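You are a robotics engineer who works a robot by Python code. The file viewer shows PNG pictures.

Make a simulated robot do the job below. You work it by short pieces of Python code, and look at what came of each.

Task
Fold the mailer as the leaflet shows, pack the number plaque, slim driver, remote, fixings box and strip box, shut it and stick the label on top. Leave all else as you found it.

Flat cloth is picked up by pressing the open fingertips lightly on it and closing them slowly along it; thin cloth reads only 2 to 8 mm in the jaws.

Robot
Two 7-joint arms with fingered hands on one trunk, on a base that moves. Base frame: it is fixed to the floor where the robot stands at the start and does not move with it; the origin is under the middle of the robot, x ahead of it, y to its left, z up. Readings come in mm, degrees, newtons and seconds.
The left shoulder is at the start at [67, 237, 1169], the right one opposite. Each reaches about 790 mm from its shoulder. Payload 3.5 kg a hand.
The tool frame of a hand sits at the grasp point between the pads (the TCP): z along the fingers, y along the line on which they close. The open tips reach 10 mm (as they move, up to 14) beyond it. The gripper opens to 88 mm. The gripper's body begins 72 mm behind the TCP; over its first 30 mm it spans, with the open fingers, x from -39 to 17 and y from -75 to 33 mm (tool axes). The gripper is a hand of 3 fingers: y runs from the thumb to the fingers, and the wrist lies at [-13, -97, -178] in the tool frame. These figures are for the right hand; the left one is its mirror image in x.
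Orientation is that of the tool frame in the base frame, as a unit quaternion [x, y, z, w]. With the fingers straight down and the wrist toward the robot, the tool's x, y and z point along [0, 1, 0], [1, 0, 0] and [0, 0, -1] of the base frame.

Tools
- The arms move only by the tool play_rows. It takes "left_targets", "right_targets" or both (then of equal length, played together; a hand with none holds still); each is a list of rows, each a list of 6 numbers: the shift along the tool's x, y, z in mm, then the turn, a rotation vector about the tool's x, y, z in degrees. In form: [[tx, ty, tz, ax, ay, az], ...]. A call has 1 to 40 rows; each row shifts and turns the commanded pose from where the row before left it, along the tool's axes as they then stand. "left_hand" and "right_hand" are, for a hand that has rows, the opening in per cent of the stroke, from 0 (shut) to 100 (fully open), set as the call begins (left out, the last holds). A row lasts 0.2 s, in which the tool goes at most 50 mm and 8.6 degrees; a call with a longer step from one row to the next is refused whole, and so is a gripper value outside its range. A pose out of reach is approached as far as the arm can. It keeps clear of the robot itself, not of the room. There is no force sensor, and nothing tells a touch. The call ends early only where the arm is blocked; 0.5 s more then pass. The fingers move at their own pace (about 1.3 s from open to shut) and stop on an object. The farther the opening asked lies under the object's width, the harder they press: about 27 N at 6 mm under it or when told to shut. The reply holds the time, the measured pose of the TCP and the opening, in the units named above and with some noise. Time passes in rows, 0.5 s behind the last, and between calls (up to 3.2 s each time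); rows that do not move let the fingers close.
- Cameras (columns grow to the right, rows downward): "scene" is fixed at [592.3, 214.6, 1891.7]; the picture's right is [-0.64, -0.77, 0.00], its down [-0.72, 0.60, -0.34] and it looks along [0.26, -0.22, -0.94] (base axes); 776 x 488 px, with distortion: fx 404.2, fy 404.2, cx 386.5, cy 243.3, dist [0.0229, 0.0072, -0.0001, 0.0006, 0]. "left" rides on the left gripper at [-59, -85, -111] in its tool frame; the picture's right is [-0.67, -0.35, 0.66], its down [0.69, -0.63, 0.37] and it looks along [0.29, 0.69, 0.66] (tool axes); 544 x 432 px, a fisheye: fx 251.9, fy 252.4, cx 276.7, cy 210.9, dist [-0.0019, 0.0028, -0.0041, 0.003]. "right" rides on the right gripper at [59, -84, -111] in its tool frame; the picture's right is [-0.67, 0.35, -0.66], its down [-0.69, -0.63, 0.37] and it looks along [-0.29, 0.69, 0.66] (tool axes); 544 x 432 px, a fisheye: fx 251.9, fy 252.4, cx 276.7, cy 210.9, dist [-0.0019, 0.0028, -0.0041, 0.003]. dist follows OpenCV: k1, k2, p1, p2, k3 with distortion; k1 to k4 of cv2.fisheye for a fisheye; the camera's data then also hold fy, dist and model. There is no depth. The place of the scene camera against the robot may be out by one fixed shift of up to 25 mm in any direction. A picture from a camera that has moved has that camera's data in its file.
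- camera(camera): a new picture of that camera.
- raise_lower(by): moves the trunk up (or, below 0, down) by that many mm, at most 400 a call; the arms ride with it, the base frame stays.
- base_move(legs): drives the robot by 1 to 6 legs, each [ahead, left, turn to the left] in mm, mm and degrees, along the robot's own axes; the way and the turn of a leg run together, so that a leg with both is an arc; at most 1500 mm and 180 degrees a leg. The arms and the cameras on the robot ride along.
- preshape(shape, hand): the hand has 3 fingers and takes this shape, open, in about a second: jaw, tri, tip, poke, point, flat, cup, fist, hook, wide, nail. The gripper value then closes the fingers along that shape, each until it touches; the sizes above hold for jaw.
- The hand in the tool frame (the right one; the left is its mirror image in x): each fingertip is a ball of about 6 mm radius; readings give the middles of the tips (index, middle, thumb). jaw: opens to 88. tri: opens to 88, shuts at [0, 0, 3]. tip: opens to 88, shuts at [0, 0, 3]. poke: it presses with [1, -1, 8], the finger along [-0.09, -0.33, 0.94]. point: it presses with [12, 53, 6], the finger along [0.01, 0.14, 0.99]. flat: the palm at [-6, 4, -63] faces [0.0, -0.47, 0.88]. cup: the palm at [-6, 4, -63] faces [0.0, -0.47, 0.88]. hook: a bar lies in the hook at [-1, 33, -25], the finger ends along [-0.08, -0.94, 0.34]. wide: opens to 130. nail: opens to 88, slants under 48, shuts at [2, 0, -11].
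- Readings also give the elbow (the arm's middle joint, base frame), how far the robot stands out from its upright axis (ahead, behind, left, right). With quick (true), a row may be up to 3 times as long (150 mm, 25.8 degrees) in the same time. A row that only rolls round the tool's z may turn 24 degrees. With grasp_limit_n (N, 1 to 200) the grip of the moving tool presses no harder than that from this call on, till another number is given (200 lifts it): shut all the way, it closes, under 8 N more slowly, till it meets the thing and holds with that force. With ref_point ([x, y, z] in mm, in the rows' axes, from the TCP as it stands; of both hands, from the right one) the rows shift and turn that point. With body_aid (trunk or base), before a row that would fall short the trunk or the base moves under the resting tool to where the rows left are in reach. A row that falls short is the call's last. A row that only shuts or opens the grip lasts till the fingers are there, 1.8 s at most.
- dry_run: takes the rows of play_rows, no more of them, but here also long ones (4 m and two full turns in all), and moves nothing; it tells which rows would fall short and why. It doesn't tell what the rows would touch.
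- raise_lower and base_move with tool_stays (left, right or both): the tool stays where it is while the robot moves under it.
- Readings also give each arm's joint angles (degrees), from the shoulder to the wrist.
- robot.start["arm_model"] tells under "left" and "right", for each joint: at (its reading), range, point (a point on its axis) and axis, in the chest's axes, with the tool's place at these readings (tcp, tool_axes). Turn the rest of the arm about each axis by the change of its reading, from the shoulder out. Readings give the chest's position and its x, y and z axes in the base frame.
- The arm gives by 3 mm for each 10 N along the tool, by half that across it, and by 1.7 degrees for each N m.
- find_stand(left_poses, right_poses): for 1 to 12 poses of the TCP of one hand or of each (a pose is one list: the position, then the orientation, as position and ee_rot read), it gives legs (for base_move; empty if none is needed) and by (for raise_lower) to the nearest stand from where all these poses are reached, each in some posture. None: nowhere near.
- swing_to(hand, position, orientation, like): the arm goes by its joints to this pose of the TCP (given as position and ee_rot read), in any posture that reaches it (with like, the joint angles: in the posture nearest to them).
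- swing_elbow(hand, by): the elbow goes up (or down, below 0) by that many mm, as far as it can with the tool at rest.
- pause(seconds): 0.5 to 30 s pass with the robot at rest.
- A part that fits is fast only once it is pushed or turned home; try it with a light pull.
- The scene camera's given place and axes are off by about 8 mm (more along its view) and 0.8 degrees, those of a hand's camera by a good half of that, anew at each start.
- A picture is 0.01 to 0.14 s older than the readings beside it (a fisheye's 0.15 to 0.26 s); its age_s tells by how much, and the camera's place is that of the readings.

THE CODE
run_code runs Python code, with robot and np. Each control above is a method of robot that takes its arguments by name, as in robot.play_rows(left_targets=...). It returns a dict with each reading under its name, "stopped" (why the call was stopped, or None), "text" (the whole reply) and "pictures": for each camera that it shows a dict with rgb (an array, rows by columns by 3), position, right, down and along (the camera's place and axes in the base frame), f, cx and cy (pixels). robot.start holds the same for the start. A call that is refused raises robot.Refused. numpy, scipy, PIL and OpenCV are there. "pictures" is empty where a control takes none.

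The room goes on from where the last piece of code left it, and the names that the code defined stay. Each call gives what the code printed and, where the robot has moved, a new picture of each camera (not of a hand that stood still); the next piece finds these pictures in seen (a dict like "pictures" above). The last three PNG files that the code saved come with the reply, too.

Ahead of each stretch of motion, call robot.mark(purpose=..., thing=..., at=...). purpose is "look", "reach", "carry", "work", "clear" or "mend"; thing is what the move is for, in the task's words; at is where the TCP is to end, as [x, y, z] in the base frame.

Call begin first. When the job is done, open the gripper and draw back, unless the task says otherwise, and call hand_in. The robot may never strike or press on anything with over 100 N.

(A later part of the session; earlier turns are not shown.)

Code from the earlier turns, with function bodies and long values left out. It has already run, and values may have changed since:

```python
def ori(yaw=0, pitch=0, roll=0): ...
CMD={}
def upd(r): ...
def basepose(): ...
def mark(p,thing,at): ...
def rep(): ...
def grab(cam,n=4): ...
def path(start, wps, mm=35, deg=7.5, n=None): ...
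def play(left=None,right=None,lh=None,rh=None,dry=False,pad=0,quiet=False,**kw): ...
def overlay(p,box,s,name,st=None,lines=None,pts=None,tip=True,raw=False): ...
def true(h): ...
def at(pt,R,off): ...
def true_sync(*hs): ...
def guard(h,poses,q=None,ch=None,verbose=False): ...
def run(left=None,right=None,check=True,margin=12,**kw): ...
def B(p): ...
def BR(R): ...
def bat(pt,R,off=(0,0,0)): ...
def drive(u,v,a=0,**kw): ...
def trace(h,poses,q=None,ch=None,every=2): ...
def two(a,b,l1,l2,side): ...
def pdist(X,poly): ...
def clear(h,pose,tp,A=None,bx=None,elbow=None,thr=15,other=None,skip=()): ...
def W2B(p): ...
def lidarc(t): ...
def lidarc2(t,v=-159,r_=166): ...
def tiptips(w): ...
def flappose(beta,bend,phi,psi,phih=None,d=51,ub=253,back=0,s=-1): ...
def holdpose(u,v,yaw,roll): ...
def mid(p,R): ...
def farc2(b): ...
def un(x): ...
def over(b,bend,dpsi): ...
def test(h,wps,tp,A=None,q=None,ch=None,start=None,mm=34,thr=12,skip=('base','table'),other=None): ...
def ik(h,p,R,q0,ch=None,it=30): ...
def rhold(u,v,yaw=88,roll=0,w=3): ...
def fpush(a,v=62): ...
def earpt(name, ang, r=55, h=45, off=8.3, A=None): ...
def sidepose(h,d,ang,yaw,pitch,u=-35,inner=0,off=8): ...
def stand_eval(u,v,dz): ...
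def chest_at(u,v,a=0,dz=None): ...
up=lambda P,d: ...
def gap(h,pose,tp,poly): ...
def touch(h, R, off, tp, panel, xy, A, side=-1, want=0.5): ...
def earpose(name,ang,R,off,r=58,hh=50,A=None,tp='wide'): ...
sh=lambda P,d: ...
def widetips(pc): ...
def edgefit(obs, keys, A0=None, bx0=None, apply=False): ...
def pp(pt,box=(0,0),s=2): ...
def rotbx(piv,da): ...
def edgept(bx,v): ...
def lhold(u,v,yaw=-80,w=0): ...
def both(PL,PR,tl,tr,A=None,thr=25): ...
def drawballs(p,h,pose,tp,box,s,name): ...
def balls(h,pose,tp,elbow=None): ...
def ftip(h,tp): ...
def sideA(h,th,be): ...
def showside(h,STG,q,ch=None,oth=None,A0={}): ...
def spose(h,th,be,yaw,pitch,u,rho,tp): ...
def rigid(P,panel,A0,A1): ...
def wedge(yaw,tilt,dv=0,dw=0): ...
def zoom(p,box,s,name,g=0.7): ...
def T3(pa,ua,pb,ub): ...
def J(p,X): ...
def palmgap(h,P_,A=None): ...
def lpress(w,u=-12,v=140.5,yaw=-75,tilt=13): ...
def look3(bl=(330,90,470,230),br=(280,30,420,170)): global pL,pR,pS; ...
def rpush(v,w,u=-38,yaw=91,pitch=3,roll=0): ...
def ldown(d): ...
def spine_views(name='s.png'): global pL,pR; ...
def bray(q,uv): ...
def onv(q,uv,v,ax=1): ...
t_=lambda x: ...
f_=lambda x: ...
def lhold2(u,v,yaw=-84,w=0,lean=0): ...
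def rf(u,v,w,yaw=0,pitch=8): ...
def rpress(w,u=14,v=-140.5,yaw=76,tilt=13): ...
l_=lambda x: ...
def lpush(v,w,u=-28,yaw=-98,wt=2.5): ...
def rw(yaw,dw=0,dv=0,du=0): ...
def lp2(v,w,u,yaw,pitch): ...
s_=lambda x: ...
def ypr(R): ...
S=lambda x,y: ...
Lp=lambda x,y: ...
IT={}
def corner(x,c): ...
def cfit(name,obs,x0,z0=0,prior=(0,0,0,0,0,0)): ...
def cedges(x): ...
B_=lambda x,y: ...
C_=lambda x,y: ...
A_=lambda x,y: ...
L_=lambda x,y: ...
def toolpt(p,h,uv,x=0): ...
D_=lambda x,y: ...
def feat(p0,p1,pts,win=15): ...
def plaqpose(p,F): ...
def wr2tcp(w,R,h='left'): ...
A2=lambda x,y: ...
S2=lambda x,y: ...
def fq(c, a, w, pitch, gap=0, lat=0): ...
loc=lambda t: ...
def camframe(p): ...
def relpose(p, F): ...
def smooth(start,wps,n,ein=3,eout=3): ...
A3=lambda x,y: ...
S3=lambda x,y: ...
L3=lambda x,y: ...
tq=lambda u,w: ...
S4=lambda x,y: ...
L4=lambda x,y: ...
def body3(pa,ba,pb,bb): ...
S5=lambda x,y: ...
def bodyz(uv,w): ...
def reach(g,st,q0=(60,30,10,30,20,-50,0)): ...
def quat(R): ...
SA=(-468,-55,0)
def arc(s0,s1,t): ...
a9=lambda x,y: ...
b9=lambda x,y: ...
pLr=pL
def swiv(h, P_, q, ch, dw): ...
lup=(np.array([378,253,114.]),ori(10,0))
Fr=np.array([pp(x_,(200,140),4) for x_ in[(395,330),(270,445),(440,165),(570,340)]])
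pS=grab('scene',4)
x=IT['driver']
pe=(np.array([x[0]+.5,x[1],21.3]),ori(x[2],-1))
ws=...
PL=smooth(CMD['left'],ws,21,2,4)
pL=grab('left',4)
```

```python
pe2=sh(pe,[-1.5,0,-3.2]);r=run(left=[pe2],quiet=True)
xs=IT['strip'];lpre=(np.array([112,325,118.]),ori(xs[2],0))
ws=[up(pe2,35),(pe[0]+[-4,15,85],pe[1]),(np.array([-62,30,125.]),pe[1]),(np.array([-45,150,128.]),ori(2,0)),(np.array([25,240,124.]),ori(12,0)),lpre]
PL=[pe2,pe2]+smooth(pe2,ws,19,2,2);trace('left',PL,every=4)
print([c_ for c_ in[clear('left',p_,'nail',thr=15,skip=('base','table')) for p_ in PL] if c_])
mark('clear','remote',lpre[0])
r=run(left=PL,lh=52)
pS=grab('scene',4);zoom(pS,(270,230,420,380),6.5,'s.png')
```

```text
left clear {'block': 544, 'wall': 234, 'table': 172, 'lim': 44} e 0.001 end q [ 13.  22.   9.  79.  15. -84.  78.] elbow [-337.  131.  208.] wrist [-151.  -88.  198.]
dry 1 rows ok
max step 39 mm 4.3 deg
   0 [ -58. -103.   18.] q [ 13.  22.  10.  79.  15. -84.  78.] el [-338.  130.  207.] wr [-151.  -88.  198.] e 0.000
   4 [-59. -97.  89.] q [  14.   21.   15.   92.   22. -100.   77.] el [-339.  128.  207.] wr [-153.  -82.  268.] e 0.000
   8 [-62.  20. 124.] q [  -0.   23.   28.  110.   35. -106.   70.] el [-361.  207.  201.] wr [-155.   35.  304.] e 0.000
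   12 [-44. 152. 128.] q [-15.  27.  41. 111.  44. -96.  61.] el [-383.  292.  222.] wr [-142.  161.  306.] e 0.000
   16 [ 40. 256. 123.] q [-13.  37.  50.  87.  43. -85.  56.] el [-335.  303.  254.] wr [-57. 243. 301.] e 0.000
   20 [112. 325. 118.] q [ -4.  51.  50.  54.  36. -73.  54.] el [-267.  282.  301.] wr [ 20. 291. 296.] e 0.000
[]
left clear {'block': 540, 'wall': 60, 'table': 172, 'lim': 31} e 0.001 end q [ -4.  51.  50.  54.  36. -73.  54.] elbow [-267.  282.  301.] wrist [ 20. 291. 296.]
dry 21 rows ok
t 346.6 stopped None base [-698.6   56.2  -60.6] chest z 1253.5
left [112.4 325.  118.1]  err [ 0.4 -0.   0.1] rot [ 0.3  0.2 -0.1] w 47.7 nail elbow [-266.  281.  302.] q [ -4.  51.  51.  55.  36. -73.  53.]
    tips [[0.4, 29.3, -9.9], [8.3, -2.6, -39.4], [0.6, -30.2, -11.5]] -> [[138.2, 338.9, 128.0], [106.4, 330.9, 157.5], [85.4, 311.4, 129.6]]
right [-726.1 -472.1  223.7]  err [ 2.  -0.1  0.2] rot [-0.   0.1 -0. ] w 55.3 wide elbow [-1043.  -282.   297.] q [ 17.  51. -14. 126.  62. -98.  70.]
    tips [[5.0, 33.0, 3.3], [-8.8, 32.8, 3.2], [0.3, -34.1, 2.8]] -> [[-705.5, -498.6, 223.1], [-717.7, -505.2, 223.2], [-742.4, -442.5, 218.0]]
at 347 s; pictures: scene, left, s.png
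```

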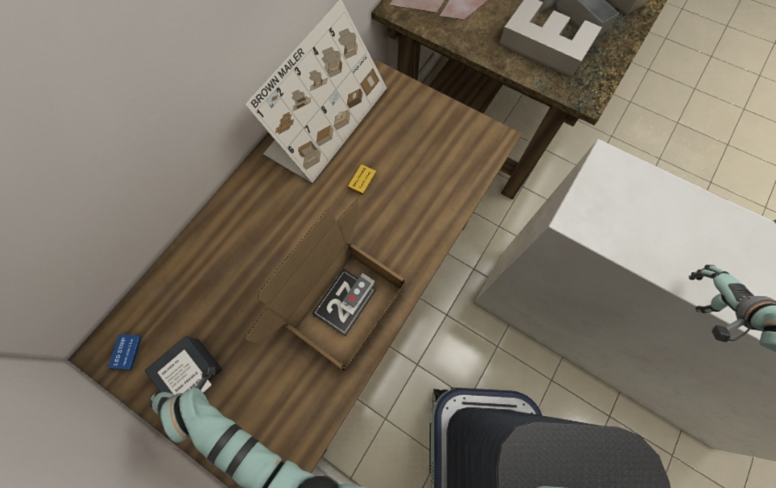

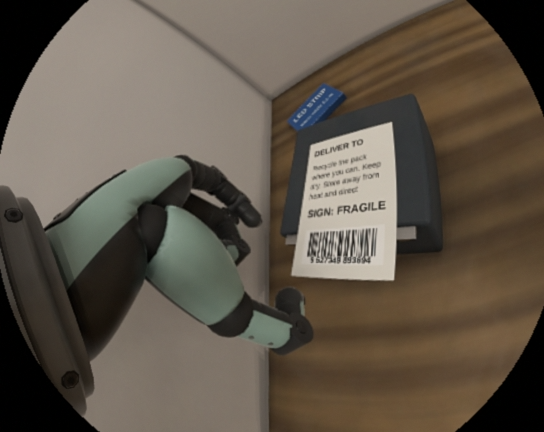

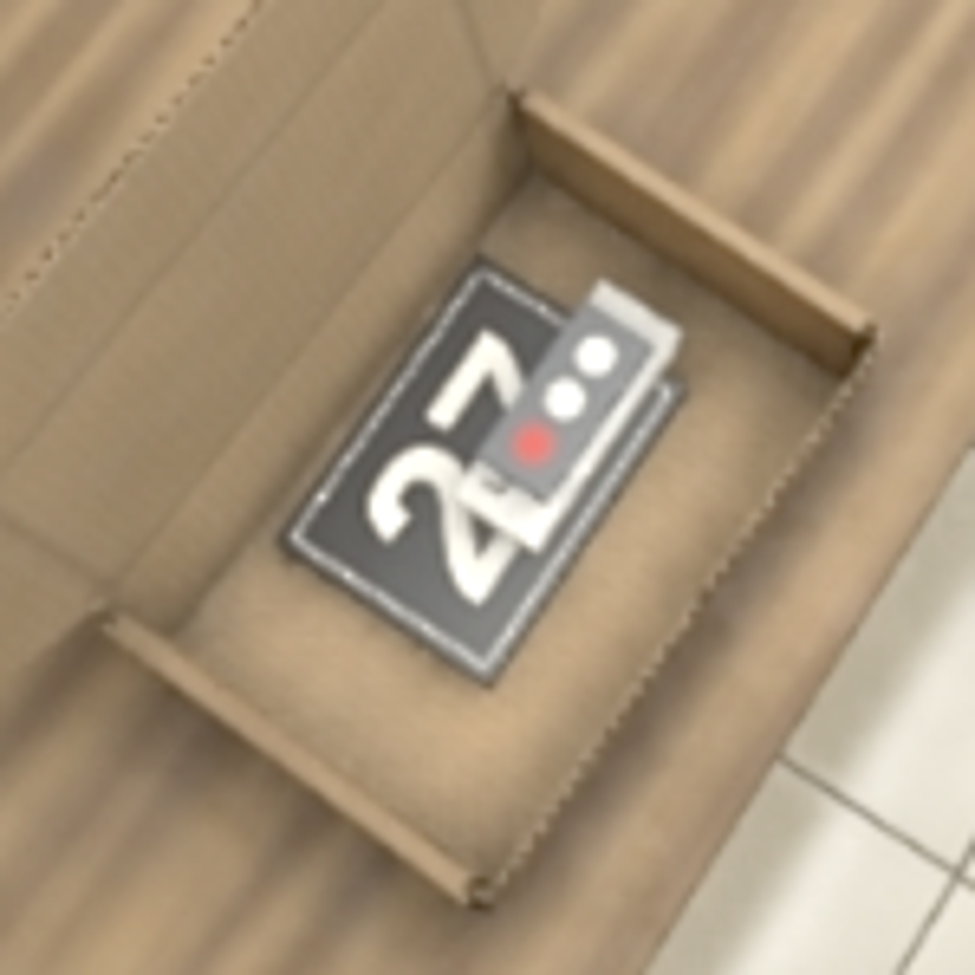

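```python
pLlab2=grab('left',10)
gs=(np.array([xs[0],xs[1],10.3]),ori(xs[2],1.0))
mark('reach','strip box',gs[0])
upd(robot.preshape(shape='jaw',hand='left'))
r=drive(-449,62,-60.6);true_sync();rep()
P1=path(CMD['left'],[up(gs,45),gs]);trace('left',P1,every=1);play(left=P1,dry=True)
```

```text
t 349.9 stopped None base [-450.    61.6  -60.2] chest z 1254.0
left [362.1 332.5 115.7]  err [-0.8 -0.9  0.2] rot [0. 0. 0.] w 84.7 jaw elbow [-20. 287. 303.] q [ -4.  51.  51.  55.  36. -73.  54.]
    tips [[-4.9, 50.1, 1.2], [9.2, 50.3, 3.6], [0.3, -50.1, 0.3]] -> [[408.7, 351.6, 114.6], [402.3, 364.2, 112.3], [317.7, 309.3, 115.2]]
right [-473.1 -466.8  224.7]  err [ 0.1 -0.9  0.8] rot [0. 0. 0.] w 55.3 wide elbow [-795. -275.  293.] q [ 17.  51. -14. 126.  62. -98.  70.]
    tips [[5.0, 33.0, 3.3], [-8.8, 32.8, 3.2], [0.3, -34.1, 2.8]] -> [[-452.5, -493.3, 224.1], [-464.6, -499.9, 224.2], [-489.4, -437.3, 219.1]]
   0 [365. 340.  90.] q [ -3.  51.  48.  49.  33. -65.  51.] el [-13. 286. 298.] wr [272. 305. 266.] e 0.000
   1 [367. 347.  64.] q [ -1.  52.  46.  40.  31. -57.  48.] el [ -6. 278. 302.] wr [273. 311. 240.] e 0.000
   2 [368. 349.  37.] q [  3.  53.  43.  29.  29. -47.  44.] el [  7. 263. 309.] wr [273. 314. 213.] e 0.001
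   3 [368. 349.  10.] q [ 16.  60.  23.   1.  42. -28.  31.] el [ 19. 249. 319.] wr [266. 310. 186.] e 0.031
dry 4 rows {'left hand would fall short': 'row 4 (row 4: the arm is stretched; short by 10.0 mm and 0.0 degrees; the last pose is in reach with the trunk moved by -100.0 mm; with body_aid the robot looks for a place from which the rows are in reach)'}
at 350 s; pictures: scene, right, left
```

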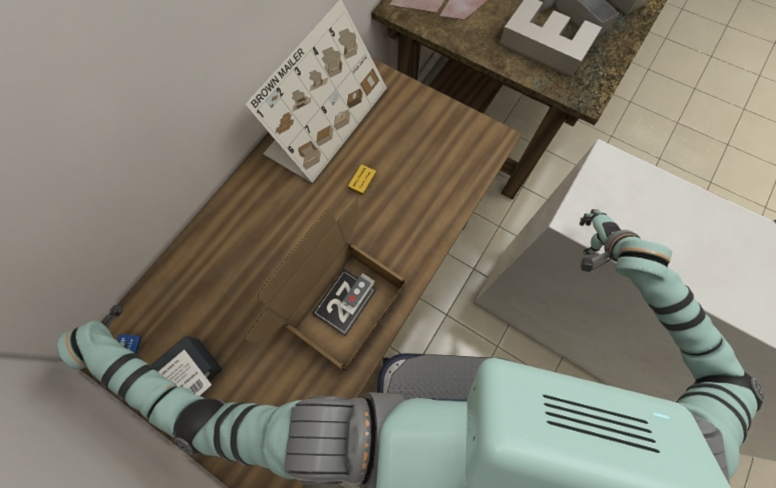

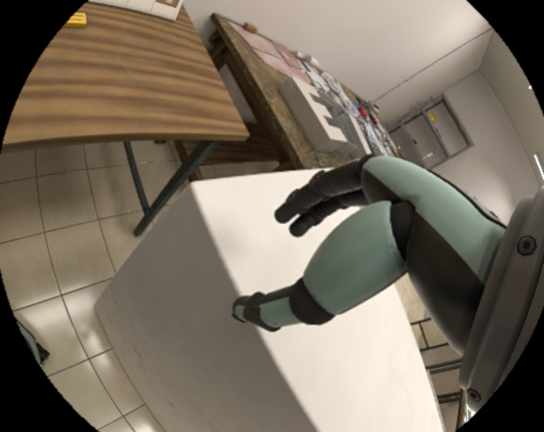

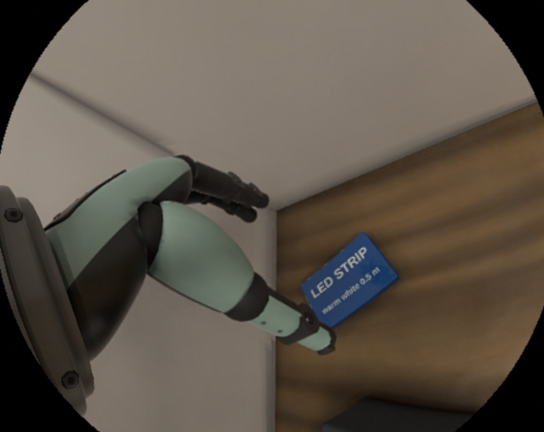

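```python
pL0=grab('left',6)
upd(robot.raise_lower(by=-50,tool_stays='right'));true_sync();rep()
pL=grab('left',6);overlay(pL,(230,160,450,390),4.4,'l.png',lines=cedges(IT['strip']))
P1=path(CMD['left'],[up(gs,25),gs]);trace('left',P1,every=1);play(left=P1,dry=True)
```

```text
t 351.4 stopped None base [-450.2   61.5  -60.2] chest z 1205.1
left [360.4 334.2  67.5]  err [-1.   0.5  0.4] rot [0. 0. 0.] w 84.7 jaw elbow [-19. 277. 241.] q [ -2.  48.  58.  57.  33. -74.  49.]
    tips [[-4.9, 50.1, 1.2], [9.2, 50.3, 3.6], [0.3, -50.1, 0.3]] -> [[407.0, 353.3, 66.5], [400.6, 365.9, 64.1], [316.0, 311.0, 66.9]]
right [-475.6 -465.9  224. ]  err [ 0.5 -0.7  0.1] rot [0. 0. 0.] w 55.3 wide elbow [-790. -307.  272.] q [  23.   56.  -10.  131.   74. -107.   78.]
    tips [[5.0, 33.0, 3.3], [-8.8, 32.8, 3.2], [0.3, -34.1, 2.8]] -> [[-455.0, -492.4, 223.4], [-467.1, -499.0, 223.5], [-491.9, -436.4, 218.3]]
   0 [367. 347.  40.] q [ -0.  50.  55.  47.  31. -64.  46.] el [-10. 273. 246.] wr [273. 311. 216.] e 0.000
   1 [368. 349.  10.] q [  2.  51.  52.  38.  29. -55.  43.] el [ -2. 264. 250.] wr [273. 314. 186.] e 0.000
dry 2 rows ok
at 351 s; pictures: scene, left, l.png
```

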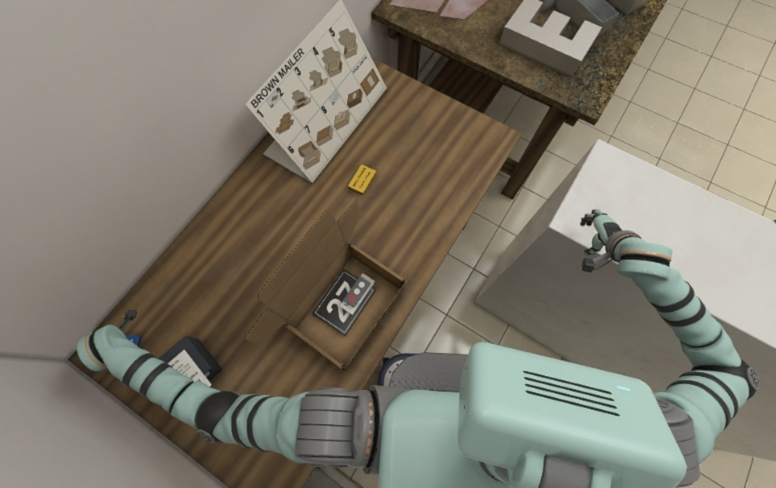

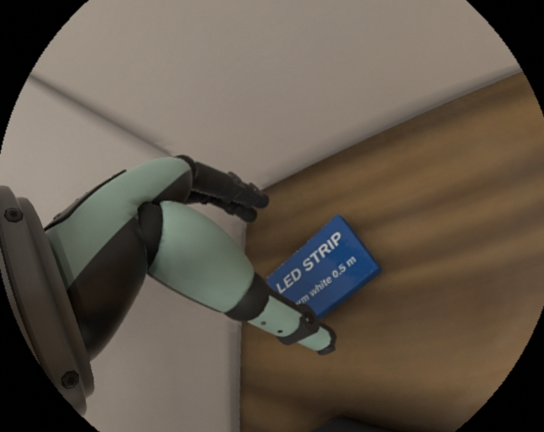

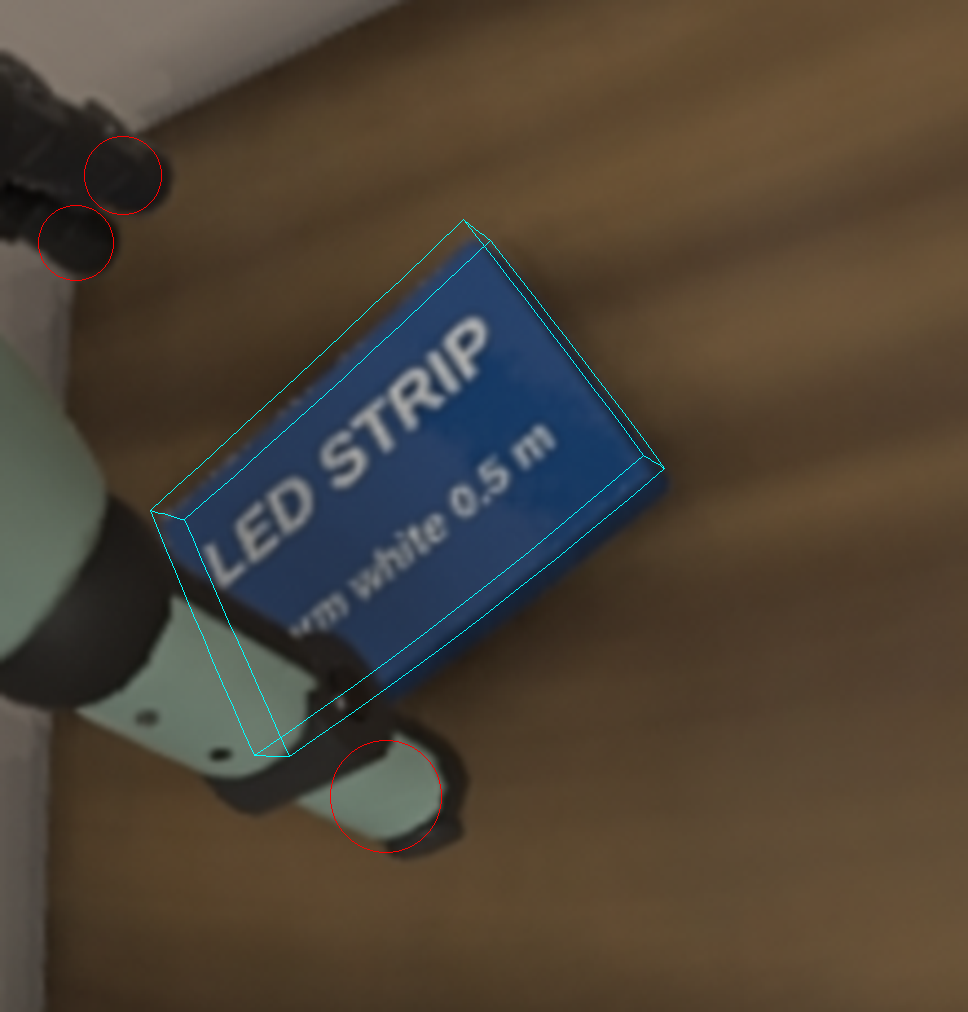

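```python
E_=lambda x,y:pp((x,y),(230,160),4.4)
cfit('strip',[(pL,(1,-1,1),E_(478,237)),(pL,(-1,-1,1),E_(655,478)),(pL,(-1,-1,0),E_(672,490)),(pL,(1,1,1),E_(158,521))],IT['strip'][:6],prior=(0,0,.2,.5,.5,2))
xs=IT['strip'];gs=at([xs[0],xs[1],10.0],ori(xs[2],.8),[1,0,0])
r=run(left=smooth(CMD['left'],[up(gs,25),gs],5,1,2),lh=86);print(true('left')[0])
r=play(left=[gs]*4,lh=0,grasp_limit_n=10)
pLs=grab('left',4);overlay(pLs,(200,140,450,390),4,'l.png',lines=cedges(IT['strip']))
```

```text
strip u,v,a,du,dv,h [364.6 347.2  26.7  55.5  84.7  10.3] res [-0.1 -0.2 -0.4  0.1  0.5  0.  -0.1  0.1]
max step 17 mm 0.7 deg
left clear {'block': 778, 'wall': 59, 'table': 171, 'lim': 38} e 0.000 end q [  1.  50.  53.  40.  29. -56.  42.] elbow [ -7. 266. 246.] wrist [270. 313. 187.]
dry 5 rows ok
t 352.9 stopped None base [-450.2   61.6  -60.2] chest z 1205.2
left [365.7 346.6  11.4]  err [0.7 0.2 1.4] rot [0.1 0.2 0.1] w 77.1 jaw elbow [ -8. 264. 246.] q [  1.  50.  53.  41.  30. -57.  42.]
    tips [[-4.8, 40.2, 5.0], [9.1, 44.3, 2.3], [0.2, -43.7, 2.4]] -> [[403.8, 360.4, 6.8], [401.2, 374.7, 9.6], [326.6, 327.1, 8.5]]
right [-475.8 -467.1  223.5]  err [ 0.3 -1.9 -0.4] rot [0.1 0.  0. ] w 55.3 wide elbow [-790. -307.  272.] q [  23.   56.  -10.  131.   73. -107.   78.]
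    tips [[5.0, 33.0, 3.3], [-8.8, 32.8, 3.2], [0.3, -34.1, 2.8]] -> [[-455.1, -493.6, 222.9], [-467.3, -500.2, 223.0], [-492.1, -437.6, 217.9]]
[365.69305236 346.73706703  10.74053387]
t 354.4 stopped None base [-450.2   61.5  -60.2] chest z 1205.1
left [363.8 346.8  10.8]  err [-1.3  0.4  0.8] rot [0.1 0.3 0.1] w 59.2 jaw elbow [ -8. 264. 246.] q [  1.  50.  53.  41.  30. -57.  42.]
    tips [[-5.3, 38.4, 5.1], [8.8, 34.5, 3.5], [-0.5, -30.0, 4.0]] -> [[400.5, 359.4, 6.0], [390.6, 370.2, 7.6], [337.2, 332.9, 6.5]]
right [-476.1 -467.3  223.2]  err [-0.1 -2.1 -0.7] rot [ 0.1 -0.1  0. ] w 55.3 wide elbow [-790. -307.  272.] q [  23.   56.  -10.  131.   73. -107.   78.]
    tips [[5.0, 33.0, 3.3], [-8.8, 32.8, 3.2], [0.3, -34.1, 2.8]] -> [[-455.5, -493.8, 222.6], [-467.6, -500.4, 222.7], [-492.4, -437.8, 217.6]]
at 354 s; pictures: scene, left, l.png
```

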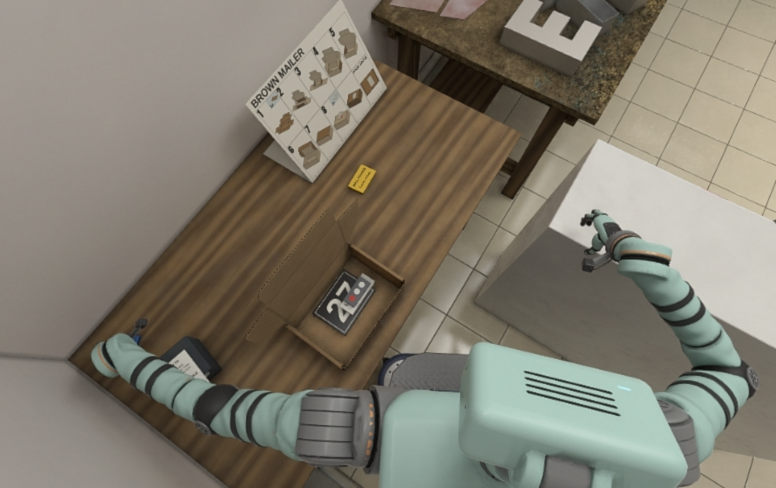

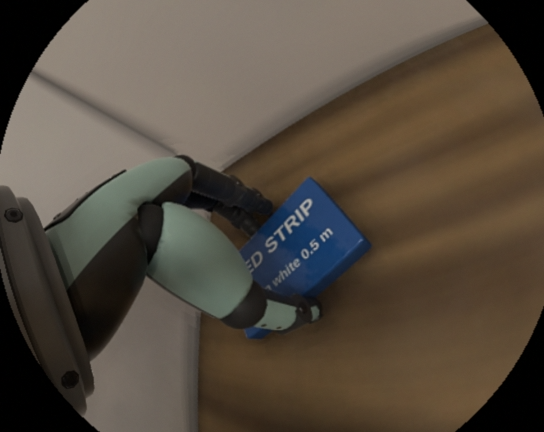

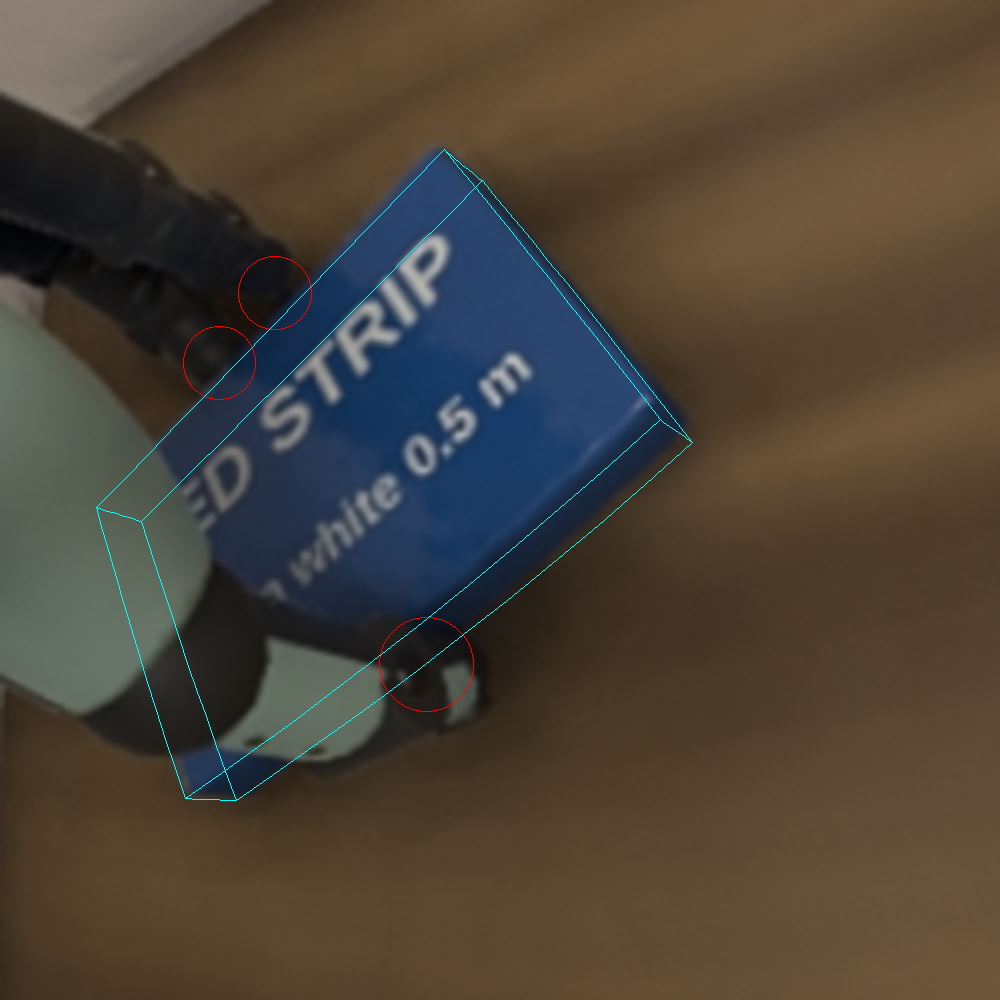

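```python
mark('carry','strip box',B([5,45,40]))
r=run(left=[up(gs,d) for d in(4,10,18,26,32)])
pLs2=grab('left',4);overlay(pLs2,(200,140,450,390),4,'l.png')
Fs=np.array([pp(x_,(200,140),4) for x_ in[(425,260),(310,410),(505,375),(370,500),(230,490)]]);Fs2=feat(pLs,pLs2,Fs,15);print((Fs2-Fs).round(1))
```

```text
left clear {'block': 778, 'wall': 59, 'table': 175, 'lim': 39} e 0.001 end q [ -1.  49.  55.  48.  32. -64.  45.] elbow [-13. 275. 245.] wrist [270. 313. 219.]
dry 5 rows ok
t 355.9 stopped None base [-450.2   61.5  -60.2] chest z 1205.1
left [364.6 347.1  42.2]  err [-0.4  0.8  0.2] rot [0.1 0.2 0.1] w 55.5 jaw elbow [-14. 274. 245.] q [ -1.  50.  56.  49.  32. -65.  45.]
    tips [[-4.9, 35.7, 4.0], [9.2, 33.8, 4.2], [-1.1, -28.9, 2.1]] -> [[398.7, 358.9, 38.6], [390.7, 370.6, 38.4], [339.3, 333.2, 39.7]]
right [-475.6 -467.1  223.3]  err [ 0.4 -1.9 -0.6] rot [0.1 0.  0. ] w 55.3 wide elbow [-790. -307.  272.] q [  23.   56.  -10.  131.   73. -107.   78.]
    tips [[5.0, 33.0, 3.3], [-8.8, 32.8, 3.2], [0.3, -34.1, 2.8]] -> [[-455.0, -493.5, 222.7], [-467.1, -500.1, 222.8], [-491.9, -437.5, 217.7]]
[[-3.4 -3.6]
 [-1.9 -2.9]
 [-3.2 -5.8]
 [-1.9 -4.8]
 [-1.2 -2.4]]
at 356 s; pictures: scene, left, l.png
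```

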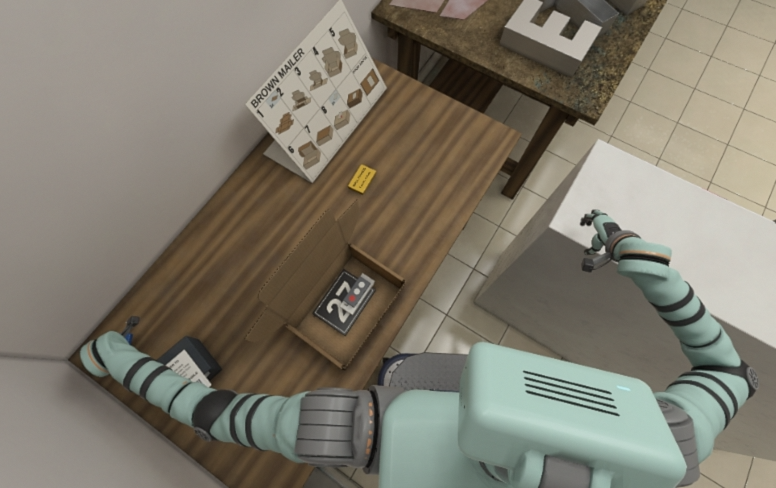

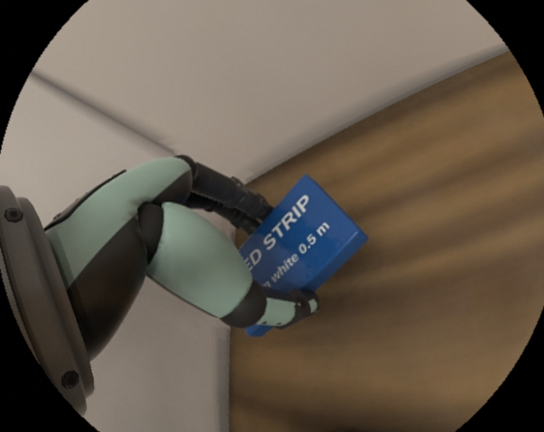

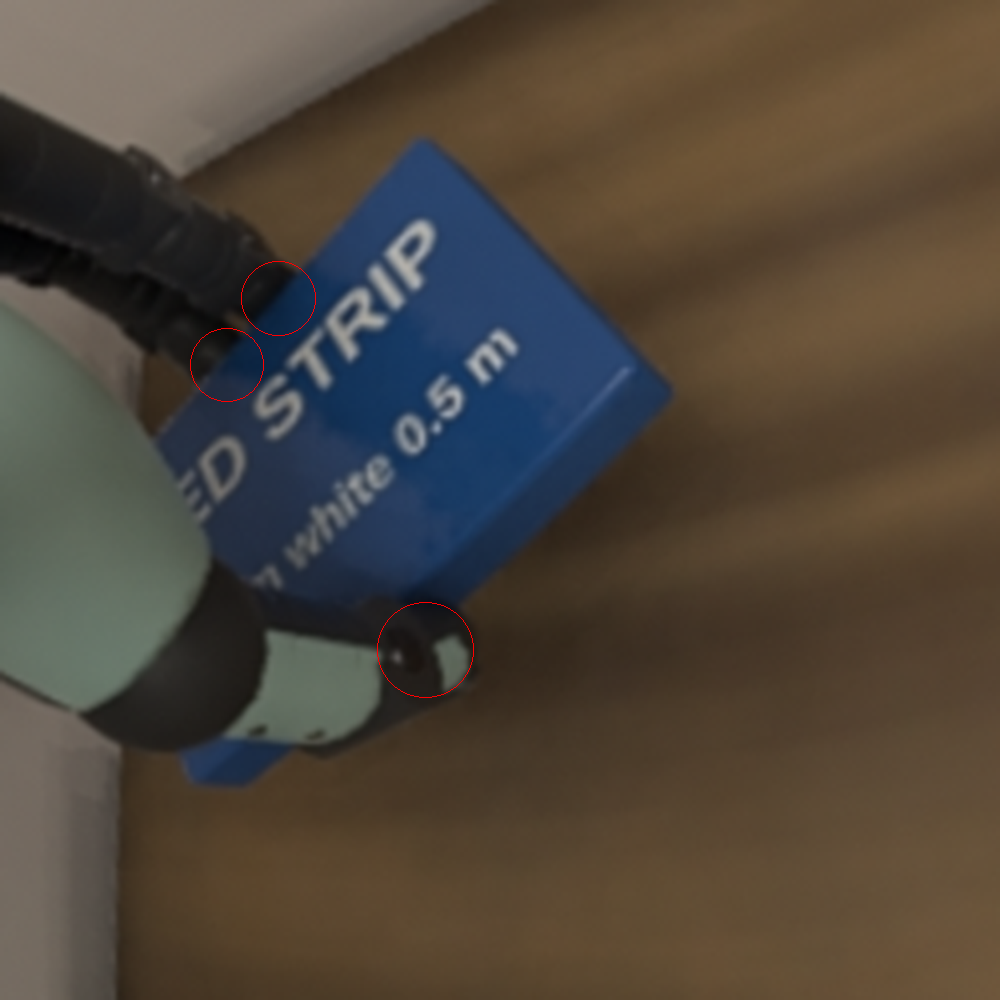

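```python
upd(robot.raise_lower(by=50,tool_stays='right'));true_sync();rep()
lmid=(np.array([178,250,120.]),ori(8,0));c0=CMD['left']
PL=smooth(c0,[(c0[0]+[-25,-15,24],c0[1]),(np.array([260,285,120.]),ori(17,0)),lmid],10,2,2)
q_=trace('left',PL,every=3);b=np.array(basepose())
for t in np.linspace(0,1,7):
    st=arc(b,SA,t);q_,e,el,wr=ik('left',*lmid,q_,chest_at(*st));print(np.round(st),'q',q_.round(),'el',np.ravel(el).round(),'e %.3f'%e,clear('left',lmid,widetips(45),elbow=np.ravel(el),thr=40,skip=('base','table')))
```

```text
t 357.4 stopped None base [-450.2   61.6  -60.2] chest z 1253.4
left [365.9 346.9  92.3]  err [ 0.8 -0.2  0.3] rot [0. 0. 0.] w 56.0 jaw elbow [-12. 272. 294.] q [  0.  49.  57.  47.  29. -65.  43.]
    tips [[-4.9, 35.7, 4.0], [9.2, 33.8, 4.2], [0.0, -30.5, 1.8]] -> [[400.0, 358.7, 88.6], [391.9, 370.4, 88.4], [338.7, 333.1, 90.2]]
right [-475.3 -466.3  223. ]  err [ 0.2 -0.4 -0.2] rot [0. 0. 0.] w 55.3 wide elbow [-793. -274.  295.] q [ 17.  51. -14. 126.  62. -98.  70.]
    tips [[5.0, 33.0, 3.3], [-8.8, 32.8, 3.2], [0.3, -34.1, 2.8]] -> [[-454.6, -492.7, 222.4], [-466.8, -499.3, 222.5], [-491.6, -436.7, 217.4]]
max step 29 mm 2.9 deg
   0 [359. 344. 100.] q [ -0.  47.  58.  52.  29. -69.  45.] el [-19. 275. 287.] wr [266. 311. 276.] e 0.000
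   3 [303. 310. 119.] q [ -6.  35.  61.  80.  35. -85.  49.] el [-74. 282. 242.] wr [208. 285. 296.] e 0.000
   6 [229. 270. 120.] q [-12.  23.  59. 102.  41. -93.  48.] el [-141.  285.  211.] wr [132. 260. 298.] e 0.000
   9 [178. 250. 120.] q [-17.  15.  58. 114.  44. -95.  46.] el [-187.  289.  201.] wr [ 80. 249. 298.] e 0.000
[-450.   62.  -60.] q [-17.  15.  58. 114.  44. -95.  46.] el [-187.  289.  201.] e 0.000 {}
[-462.   45.  -50.] q [ -7.  20.  48. 108.  41. -96.  45.] el [-187.  285.  199.] e 0.001 {}
[-470.   26.  -40.] q [  3.  23.  39. 101.  38. -95.  44.] el [-189.  279.  203.] e 0.001 {}
[-475.    6.  -30.] q [ 13.  24.  29.  92.  35. -92.  41.] el [-193.  273.  213.] e 0.001 {}
[-476.  -15.  -20.] q [ 23.  23.  20.  82.  33. -87.  38.] el [-199.  265.  230.] e 0.001 {}
[-474.  -35.  -10.] q [ 34.  21.  11.  70.  31. -81.  34.] el [-203.  255.  252.] e 0.000 {}
[-468.  -55.    0.] q [ 45.  17.   4.  56.  29. -73.  29.] el [-207.  242.  284.] e 0.000 {}
at 357 s; pictures: scene, left
```

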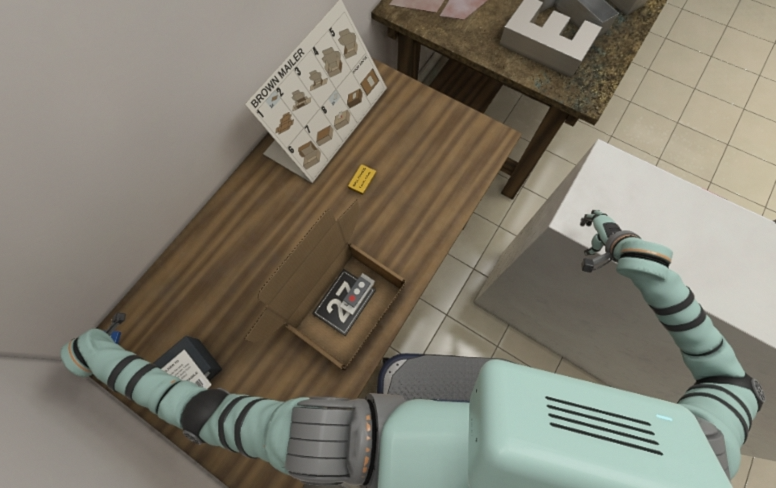

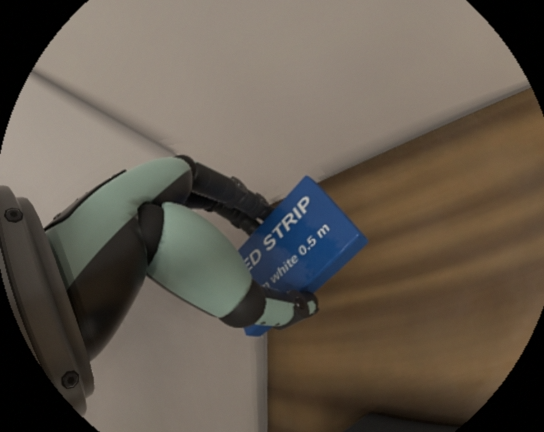

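```python
r=run(left=PL)
pL=grab('left',3);print((feat(pLs2,pL,Fs2,15)-Fs2).round(1))
xf=IT['fix'];mark('reach','fixings box',[xf[0],xf[1],11])
r=drive(*SA,tool_stays='left');true_sync();rep()
pL=grab('left',3);print((feat(pLs2,pL,Fs2,15)-Fs2).round(1))
```

```text
left clear {'block': 727, 'wall': 62, 'table': 131, 'lim': 29} e 0.000 end q [-17.  15.  58. 114.  44. -95.  46.] elbow [-187.  289.  201.] wrist [ 80. 249. 298.]
dry 10 rows ok
t 360.5 stopped None base [-450.2   61.5  -60.2] chest z 1254.4
left [177.8 249.7 120.5]  err [-0.2 -0.3  0.5] rot [ 0.2 -0.  -0.5] w 56.0 jaw elbow [-189.  289.  203.] q [-17.  15.  58. 114.  44. -95.  46.]
    tips [[-4.9, 35.7, 4.0], [9.2, 33.8, 4.2], [0.0, -30.5, 1.8]] -> [[213.9, 249.5, 116.5], [210.1, 263.3, 116.3], [147.6, 245.7, 118.6]]
right [-475.9 -466.   224.2]  err [-0.5 -0.2  1. ] rot [0. 0. 0.] w 55.3 wide elbow [-792. -278.  295.] q [ 17.  51. -14. 126.  62. -98.  70.]
    tips [[5.0, 33.0, 3.3], [-8.8, 32.8, 3.2], [0.3, -34.1, 2.8]] -> [[-455.3, -492.5, 223.6], [-467.4, -499.1, 223.7], [-492.2, -436.5, 218.6]]
[[ 1.1  1.3]
 [ 0.2  0.5]
 [ 0.7  1.8]
 [ 0.   0.9]
 [-0.2  0.2]]
t 369.3 stopped None base [-466.2  -56.7    0.1] chest z 1254.6
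left [177.9 250.7 118.9]  err [-0.2  0.2 -0. ] rot [0. 0. 0.] w 55.6 jaw elbow [-208.  237.  280.] q [ 44.  16.   7.  57.  28. -74.  28.]
    tips [[-4.9, 35.7, 4.0], [9.4, 33.0, 2.5], [0.0, -30.5, 1.8]] -> [[214.0, 250.8, 115.1], [209.3, 264.6, 116.5], [147.8, 246.5, 116.9]]
right [ -23.1 -341.6  223.6]  err [-0.2 -0.3  0.6] rot [0. 0. 0.] w 55.3 wide elbow [-348. -523.  296.] q [ 17.  51. -13. 126.  62. -98.  71.]
    tips [[5.0, 33.0, 3.3], [-8.8, 32.8, 3.2], [0.3, -34.1, 2.8]] -> [[10.1, -336.8, 223.0], [9.8, -350.6, 223.2], [-56.8, -341.2, 217.9]]
[[ 1.   1.2]
 [ 0.2  0.6]
 [ 1.1  1.3]
 [ 0.4  0.7]
 [-0.4  0.6]]
at 369 s; pictures: scene, right, left
```

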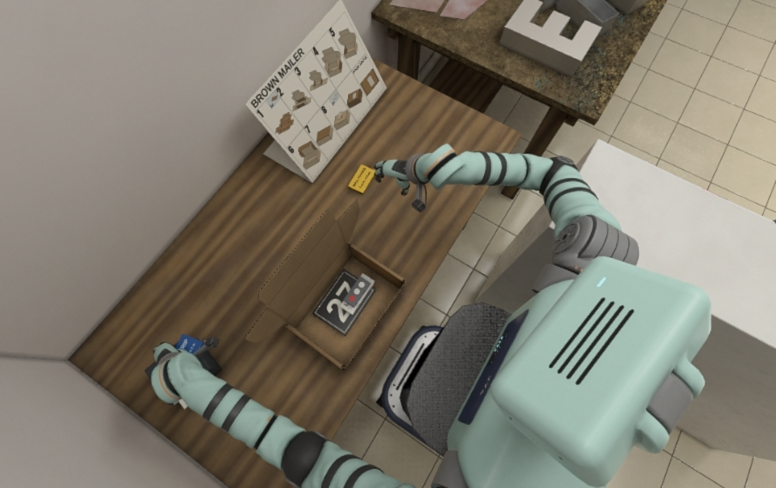

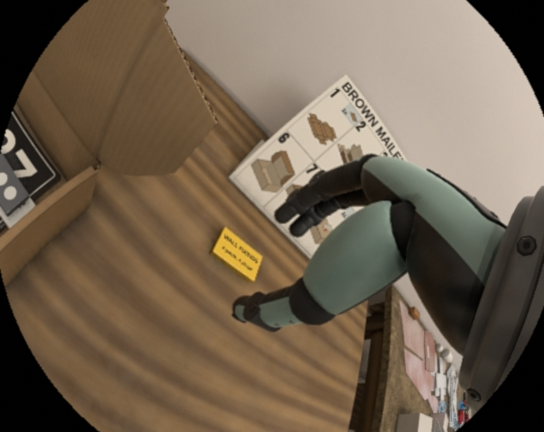

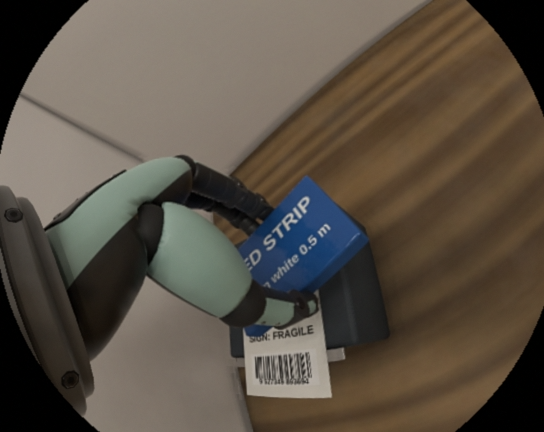

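```python
pS=grab('scene',6)
cfit('driver',[(pS,(1,-1,1),S3(602,277)),(pS,(-1,-1,1),S3(686,331)),(pS,(-1,1,1),S3(536,553)),(pS,(1,1,1),S3(453,494))],[-57,-104,-2,42,110,12],z0=13,prior=(0,0,0,0,0,3))
x=IT['driver'];print([W2B(corner(x,c_)).round(1) for c_ in((1,1,0),(-1,1,0),(-1,-1,0),(1,-1,0))])
gf=at([xf[0],xf[1],10.8],ori(xf[2],.5),[-1,0,0])
P1=smooth(CMD['right'],[(np.array([70,-395,120.]),ori(4,2)),up(gf,50),up(gf,25),gf],12,2,3)
pe=bat([8,52,23.6],ori(0,.5))
P2=smooth(gf,[up(gf,22),(gf[0]+[-45,10,65],gf[1]),(np.array([-30,-345,112.]),gf[1]),(np.array([-62,-240,122.]),pe[1]),(np.array([-60,-70,118.]),pe[1]),(pe[0]+[0,-6,70],pe[1]),up(pe,32),pe],25,2,4)
q_=trace('right',P1+P2,every=3);print([c_ for c_ in[clear('right',p_,widetips(54),thr=20,skip=('base','table')) for p_ in P1+P2] if c_]);guard('right',P1+P2);play(right=P1+P2,dry=True)
```

```text
driver u,v,a,du,dv,h [ -64.7 -102.1   -0.6   42.8  110.7   12. ] res [ 0.1  0.1  0.  -0.   0.1 -0.2 -0.2  0.2]
[array([22.3, 10.9, 13. ]), array([-20.5,   9.7,  13. ]), array([ -17.3, -101. ,   13. ]), array([ 25.5, -99.8,  13. ])]
max step 32 mm 1.0 deg
max step 32 mm 1.8 deg
   0 [ -17. -346.  216.] q [ 17.  51. -14. 123.  61. -95.  67.] el [-347. -520.  293.] wr [-128. -358.  386.] e 0.000
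   3 [  31. -379.  162.] q [ 19.  48. -16. 105.  57. -79.  50.] el [-335. -509.  287.] wr [ -75. -396.  335.] e 0.000
   6 [  93. -400.  101.] q [ 28.  42. -21.  79.  56. -64.  31.] el [-289. -477.  284.] wr [  -7. -420.  276.] e 0.000
   9 [ 125. -405.   33.] q [ 36.  34. -24.  54.  56. -49.  15.] el [-250. -435.  282.] wr [  28. -426.  210.] e 0.000
   12 [ 125. -405.   21.] q [ 36.  33. -25.  51.  56. -46.  12.] el [-247. -429.  281.] wr [  28. -426.  198.] e 0.000
   15 [  80. -395.   76.] q [ 26.  41. -22.  79.  54. -62.  31.] el [-298. -474.  275.] wr [ -17. -416.  253.] e 0.000
   18 [  -2. -366.  104.] q [ 13.  46. -19. 105.  52. -74.  47.] el [-362. -502.  267.] wr [ -99. -387.  281.] e 0.000
   21 [ -48. -309.  118.] q [  9.  41. -21. 119.  46. -88.  62.] el [-381. -483.  245.] wr [-146. -325.  295.] e 0.000
   24 [ -62. -220.  122.] q [  13.   26.  -30.  121.   37. -105.   76.] el [-361. -415.  208.] wr [-161. -229.  299.] e 0.000
   27 [ -61. -134.  121.] q [  18.   14.  -38.  115.   30. -112.   83.] el [-336. -345.  195.] wr [-160. -143.  298.] e 0.000
   30 [-59. -48. 114.] q [  24.    2.  -44.  102.   23. -112.   88.] el [-315. -280.  200.] wr [-157.  -57.  291.] e 0.000
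   33 [-56.  -5.  58.] q [  28.   -0.  -51.   87.   17. -100.   93.] el [-301. -260.  209.] wr [-154.  -14.  235.] e 0.000
   36 [-56.  -5.  24.] q [ 28.   0. -54.  81.  14. -93.  94.] el [-299. -262.  209.] wr [-154.  -14.  201.] e 0.000
[{'middle/lr': 18}, {'middle/lr': 20}, {'middle/back': 19}, {'middle/back': 19}, {'middle/back': 18}]
right clear {'block': 15, 'wall': 387, 'table': 155, 'lim': 20} e 0.001 end q [ 28.   0. -54.  81.  14. -93.  94.] elbow [-299. -262.  209.] wrist [-154.  -14.  201.]
dry 37 rows ok
at 369 s; pictures: scene
```

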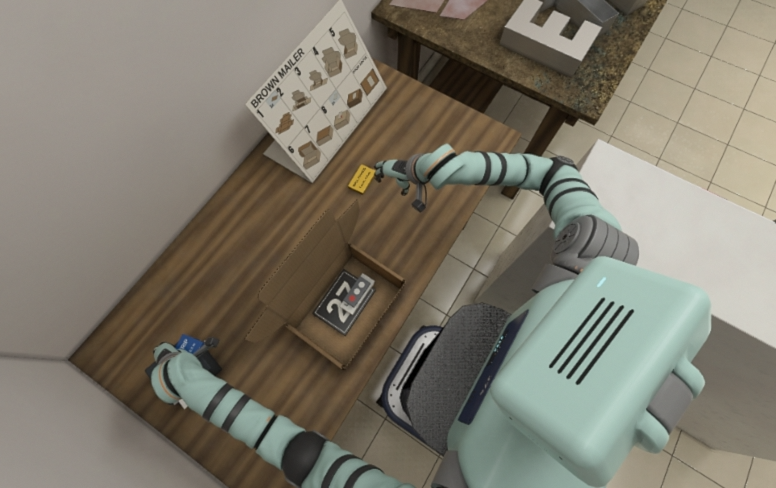

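```python
mark('reach','fixings box',gf[0])
r=run(right=P1,rh=54);print(true('right')[0])
pR=grab('right',4);overlay(pR,(130,130,400,400),3.5,'r.png',lines=cedges(IT['fix']))
```

```text
right clear {'block': 82, 'wall': 731, 'table': 212, 'lim': 20} e 0.001 end q [ 37.  32. -25.  48.  56. -44.  10.] elbow [-244. -424.  280.] wrist [  28. -426.  188.]
dry 12 rows ok
t 372.7 stopped None base [-466.2  -56.7    0.1] chest z 1254.7
left [178.3 250.7 118.9]  err [ 0.1  0.2 -0. ] rot [ 0.2 -0.   0. ] w 55.8 jaw elbow [-210.  239.  278.] q [ 44.  16.   7.  58.  28. -74.  28.]
    tips [[-4.2, 35.5, 5.8], [9.3, 33.2, 2.8], [-0.7, -30.9, 2.6]] -> [[214.0, 251.5, 113.3], [209.9, 264.5, 116.3], [147.8, 245.8, 116.1]]
right [ 123.6 -404.9   12.2]  err [-1.3  0.2  1.4] rot [ 0.2  0.2 -0.1] w 69.9 wide elbow [-251. -431.  278.] q [ 36.  33. -25.  51.  56. -46.  12.]
    tips [[4.8, 41.6, 3.3], [-9.5, 41.1, 3.3], [-0.5, -42.0, 2.8]] -> [[164.7, -396.6, 9.1], [165.4, -410.9, 9.0], [81.8, -408.9, 9.2]]
[ 124.41949607 -404.23098338   12.09650006]
at 373 s; pictures: scene, right, r.png
```

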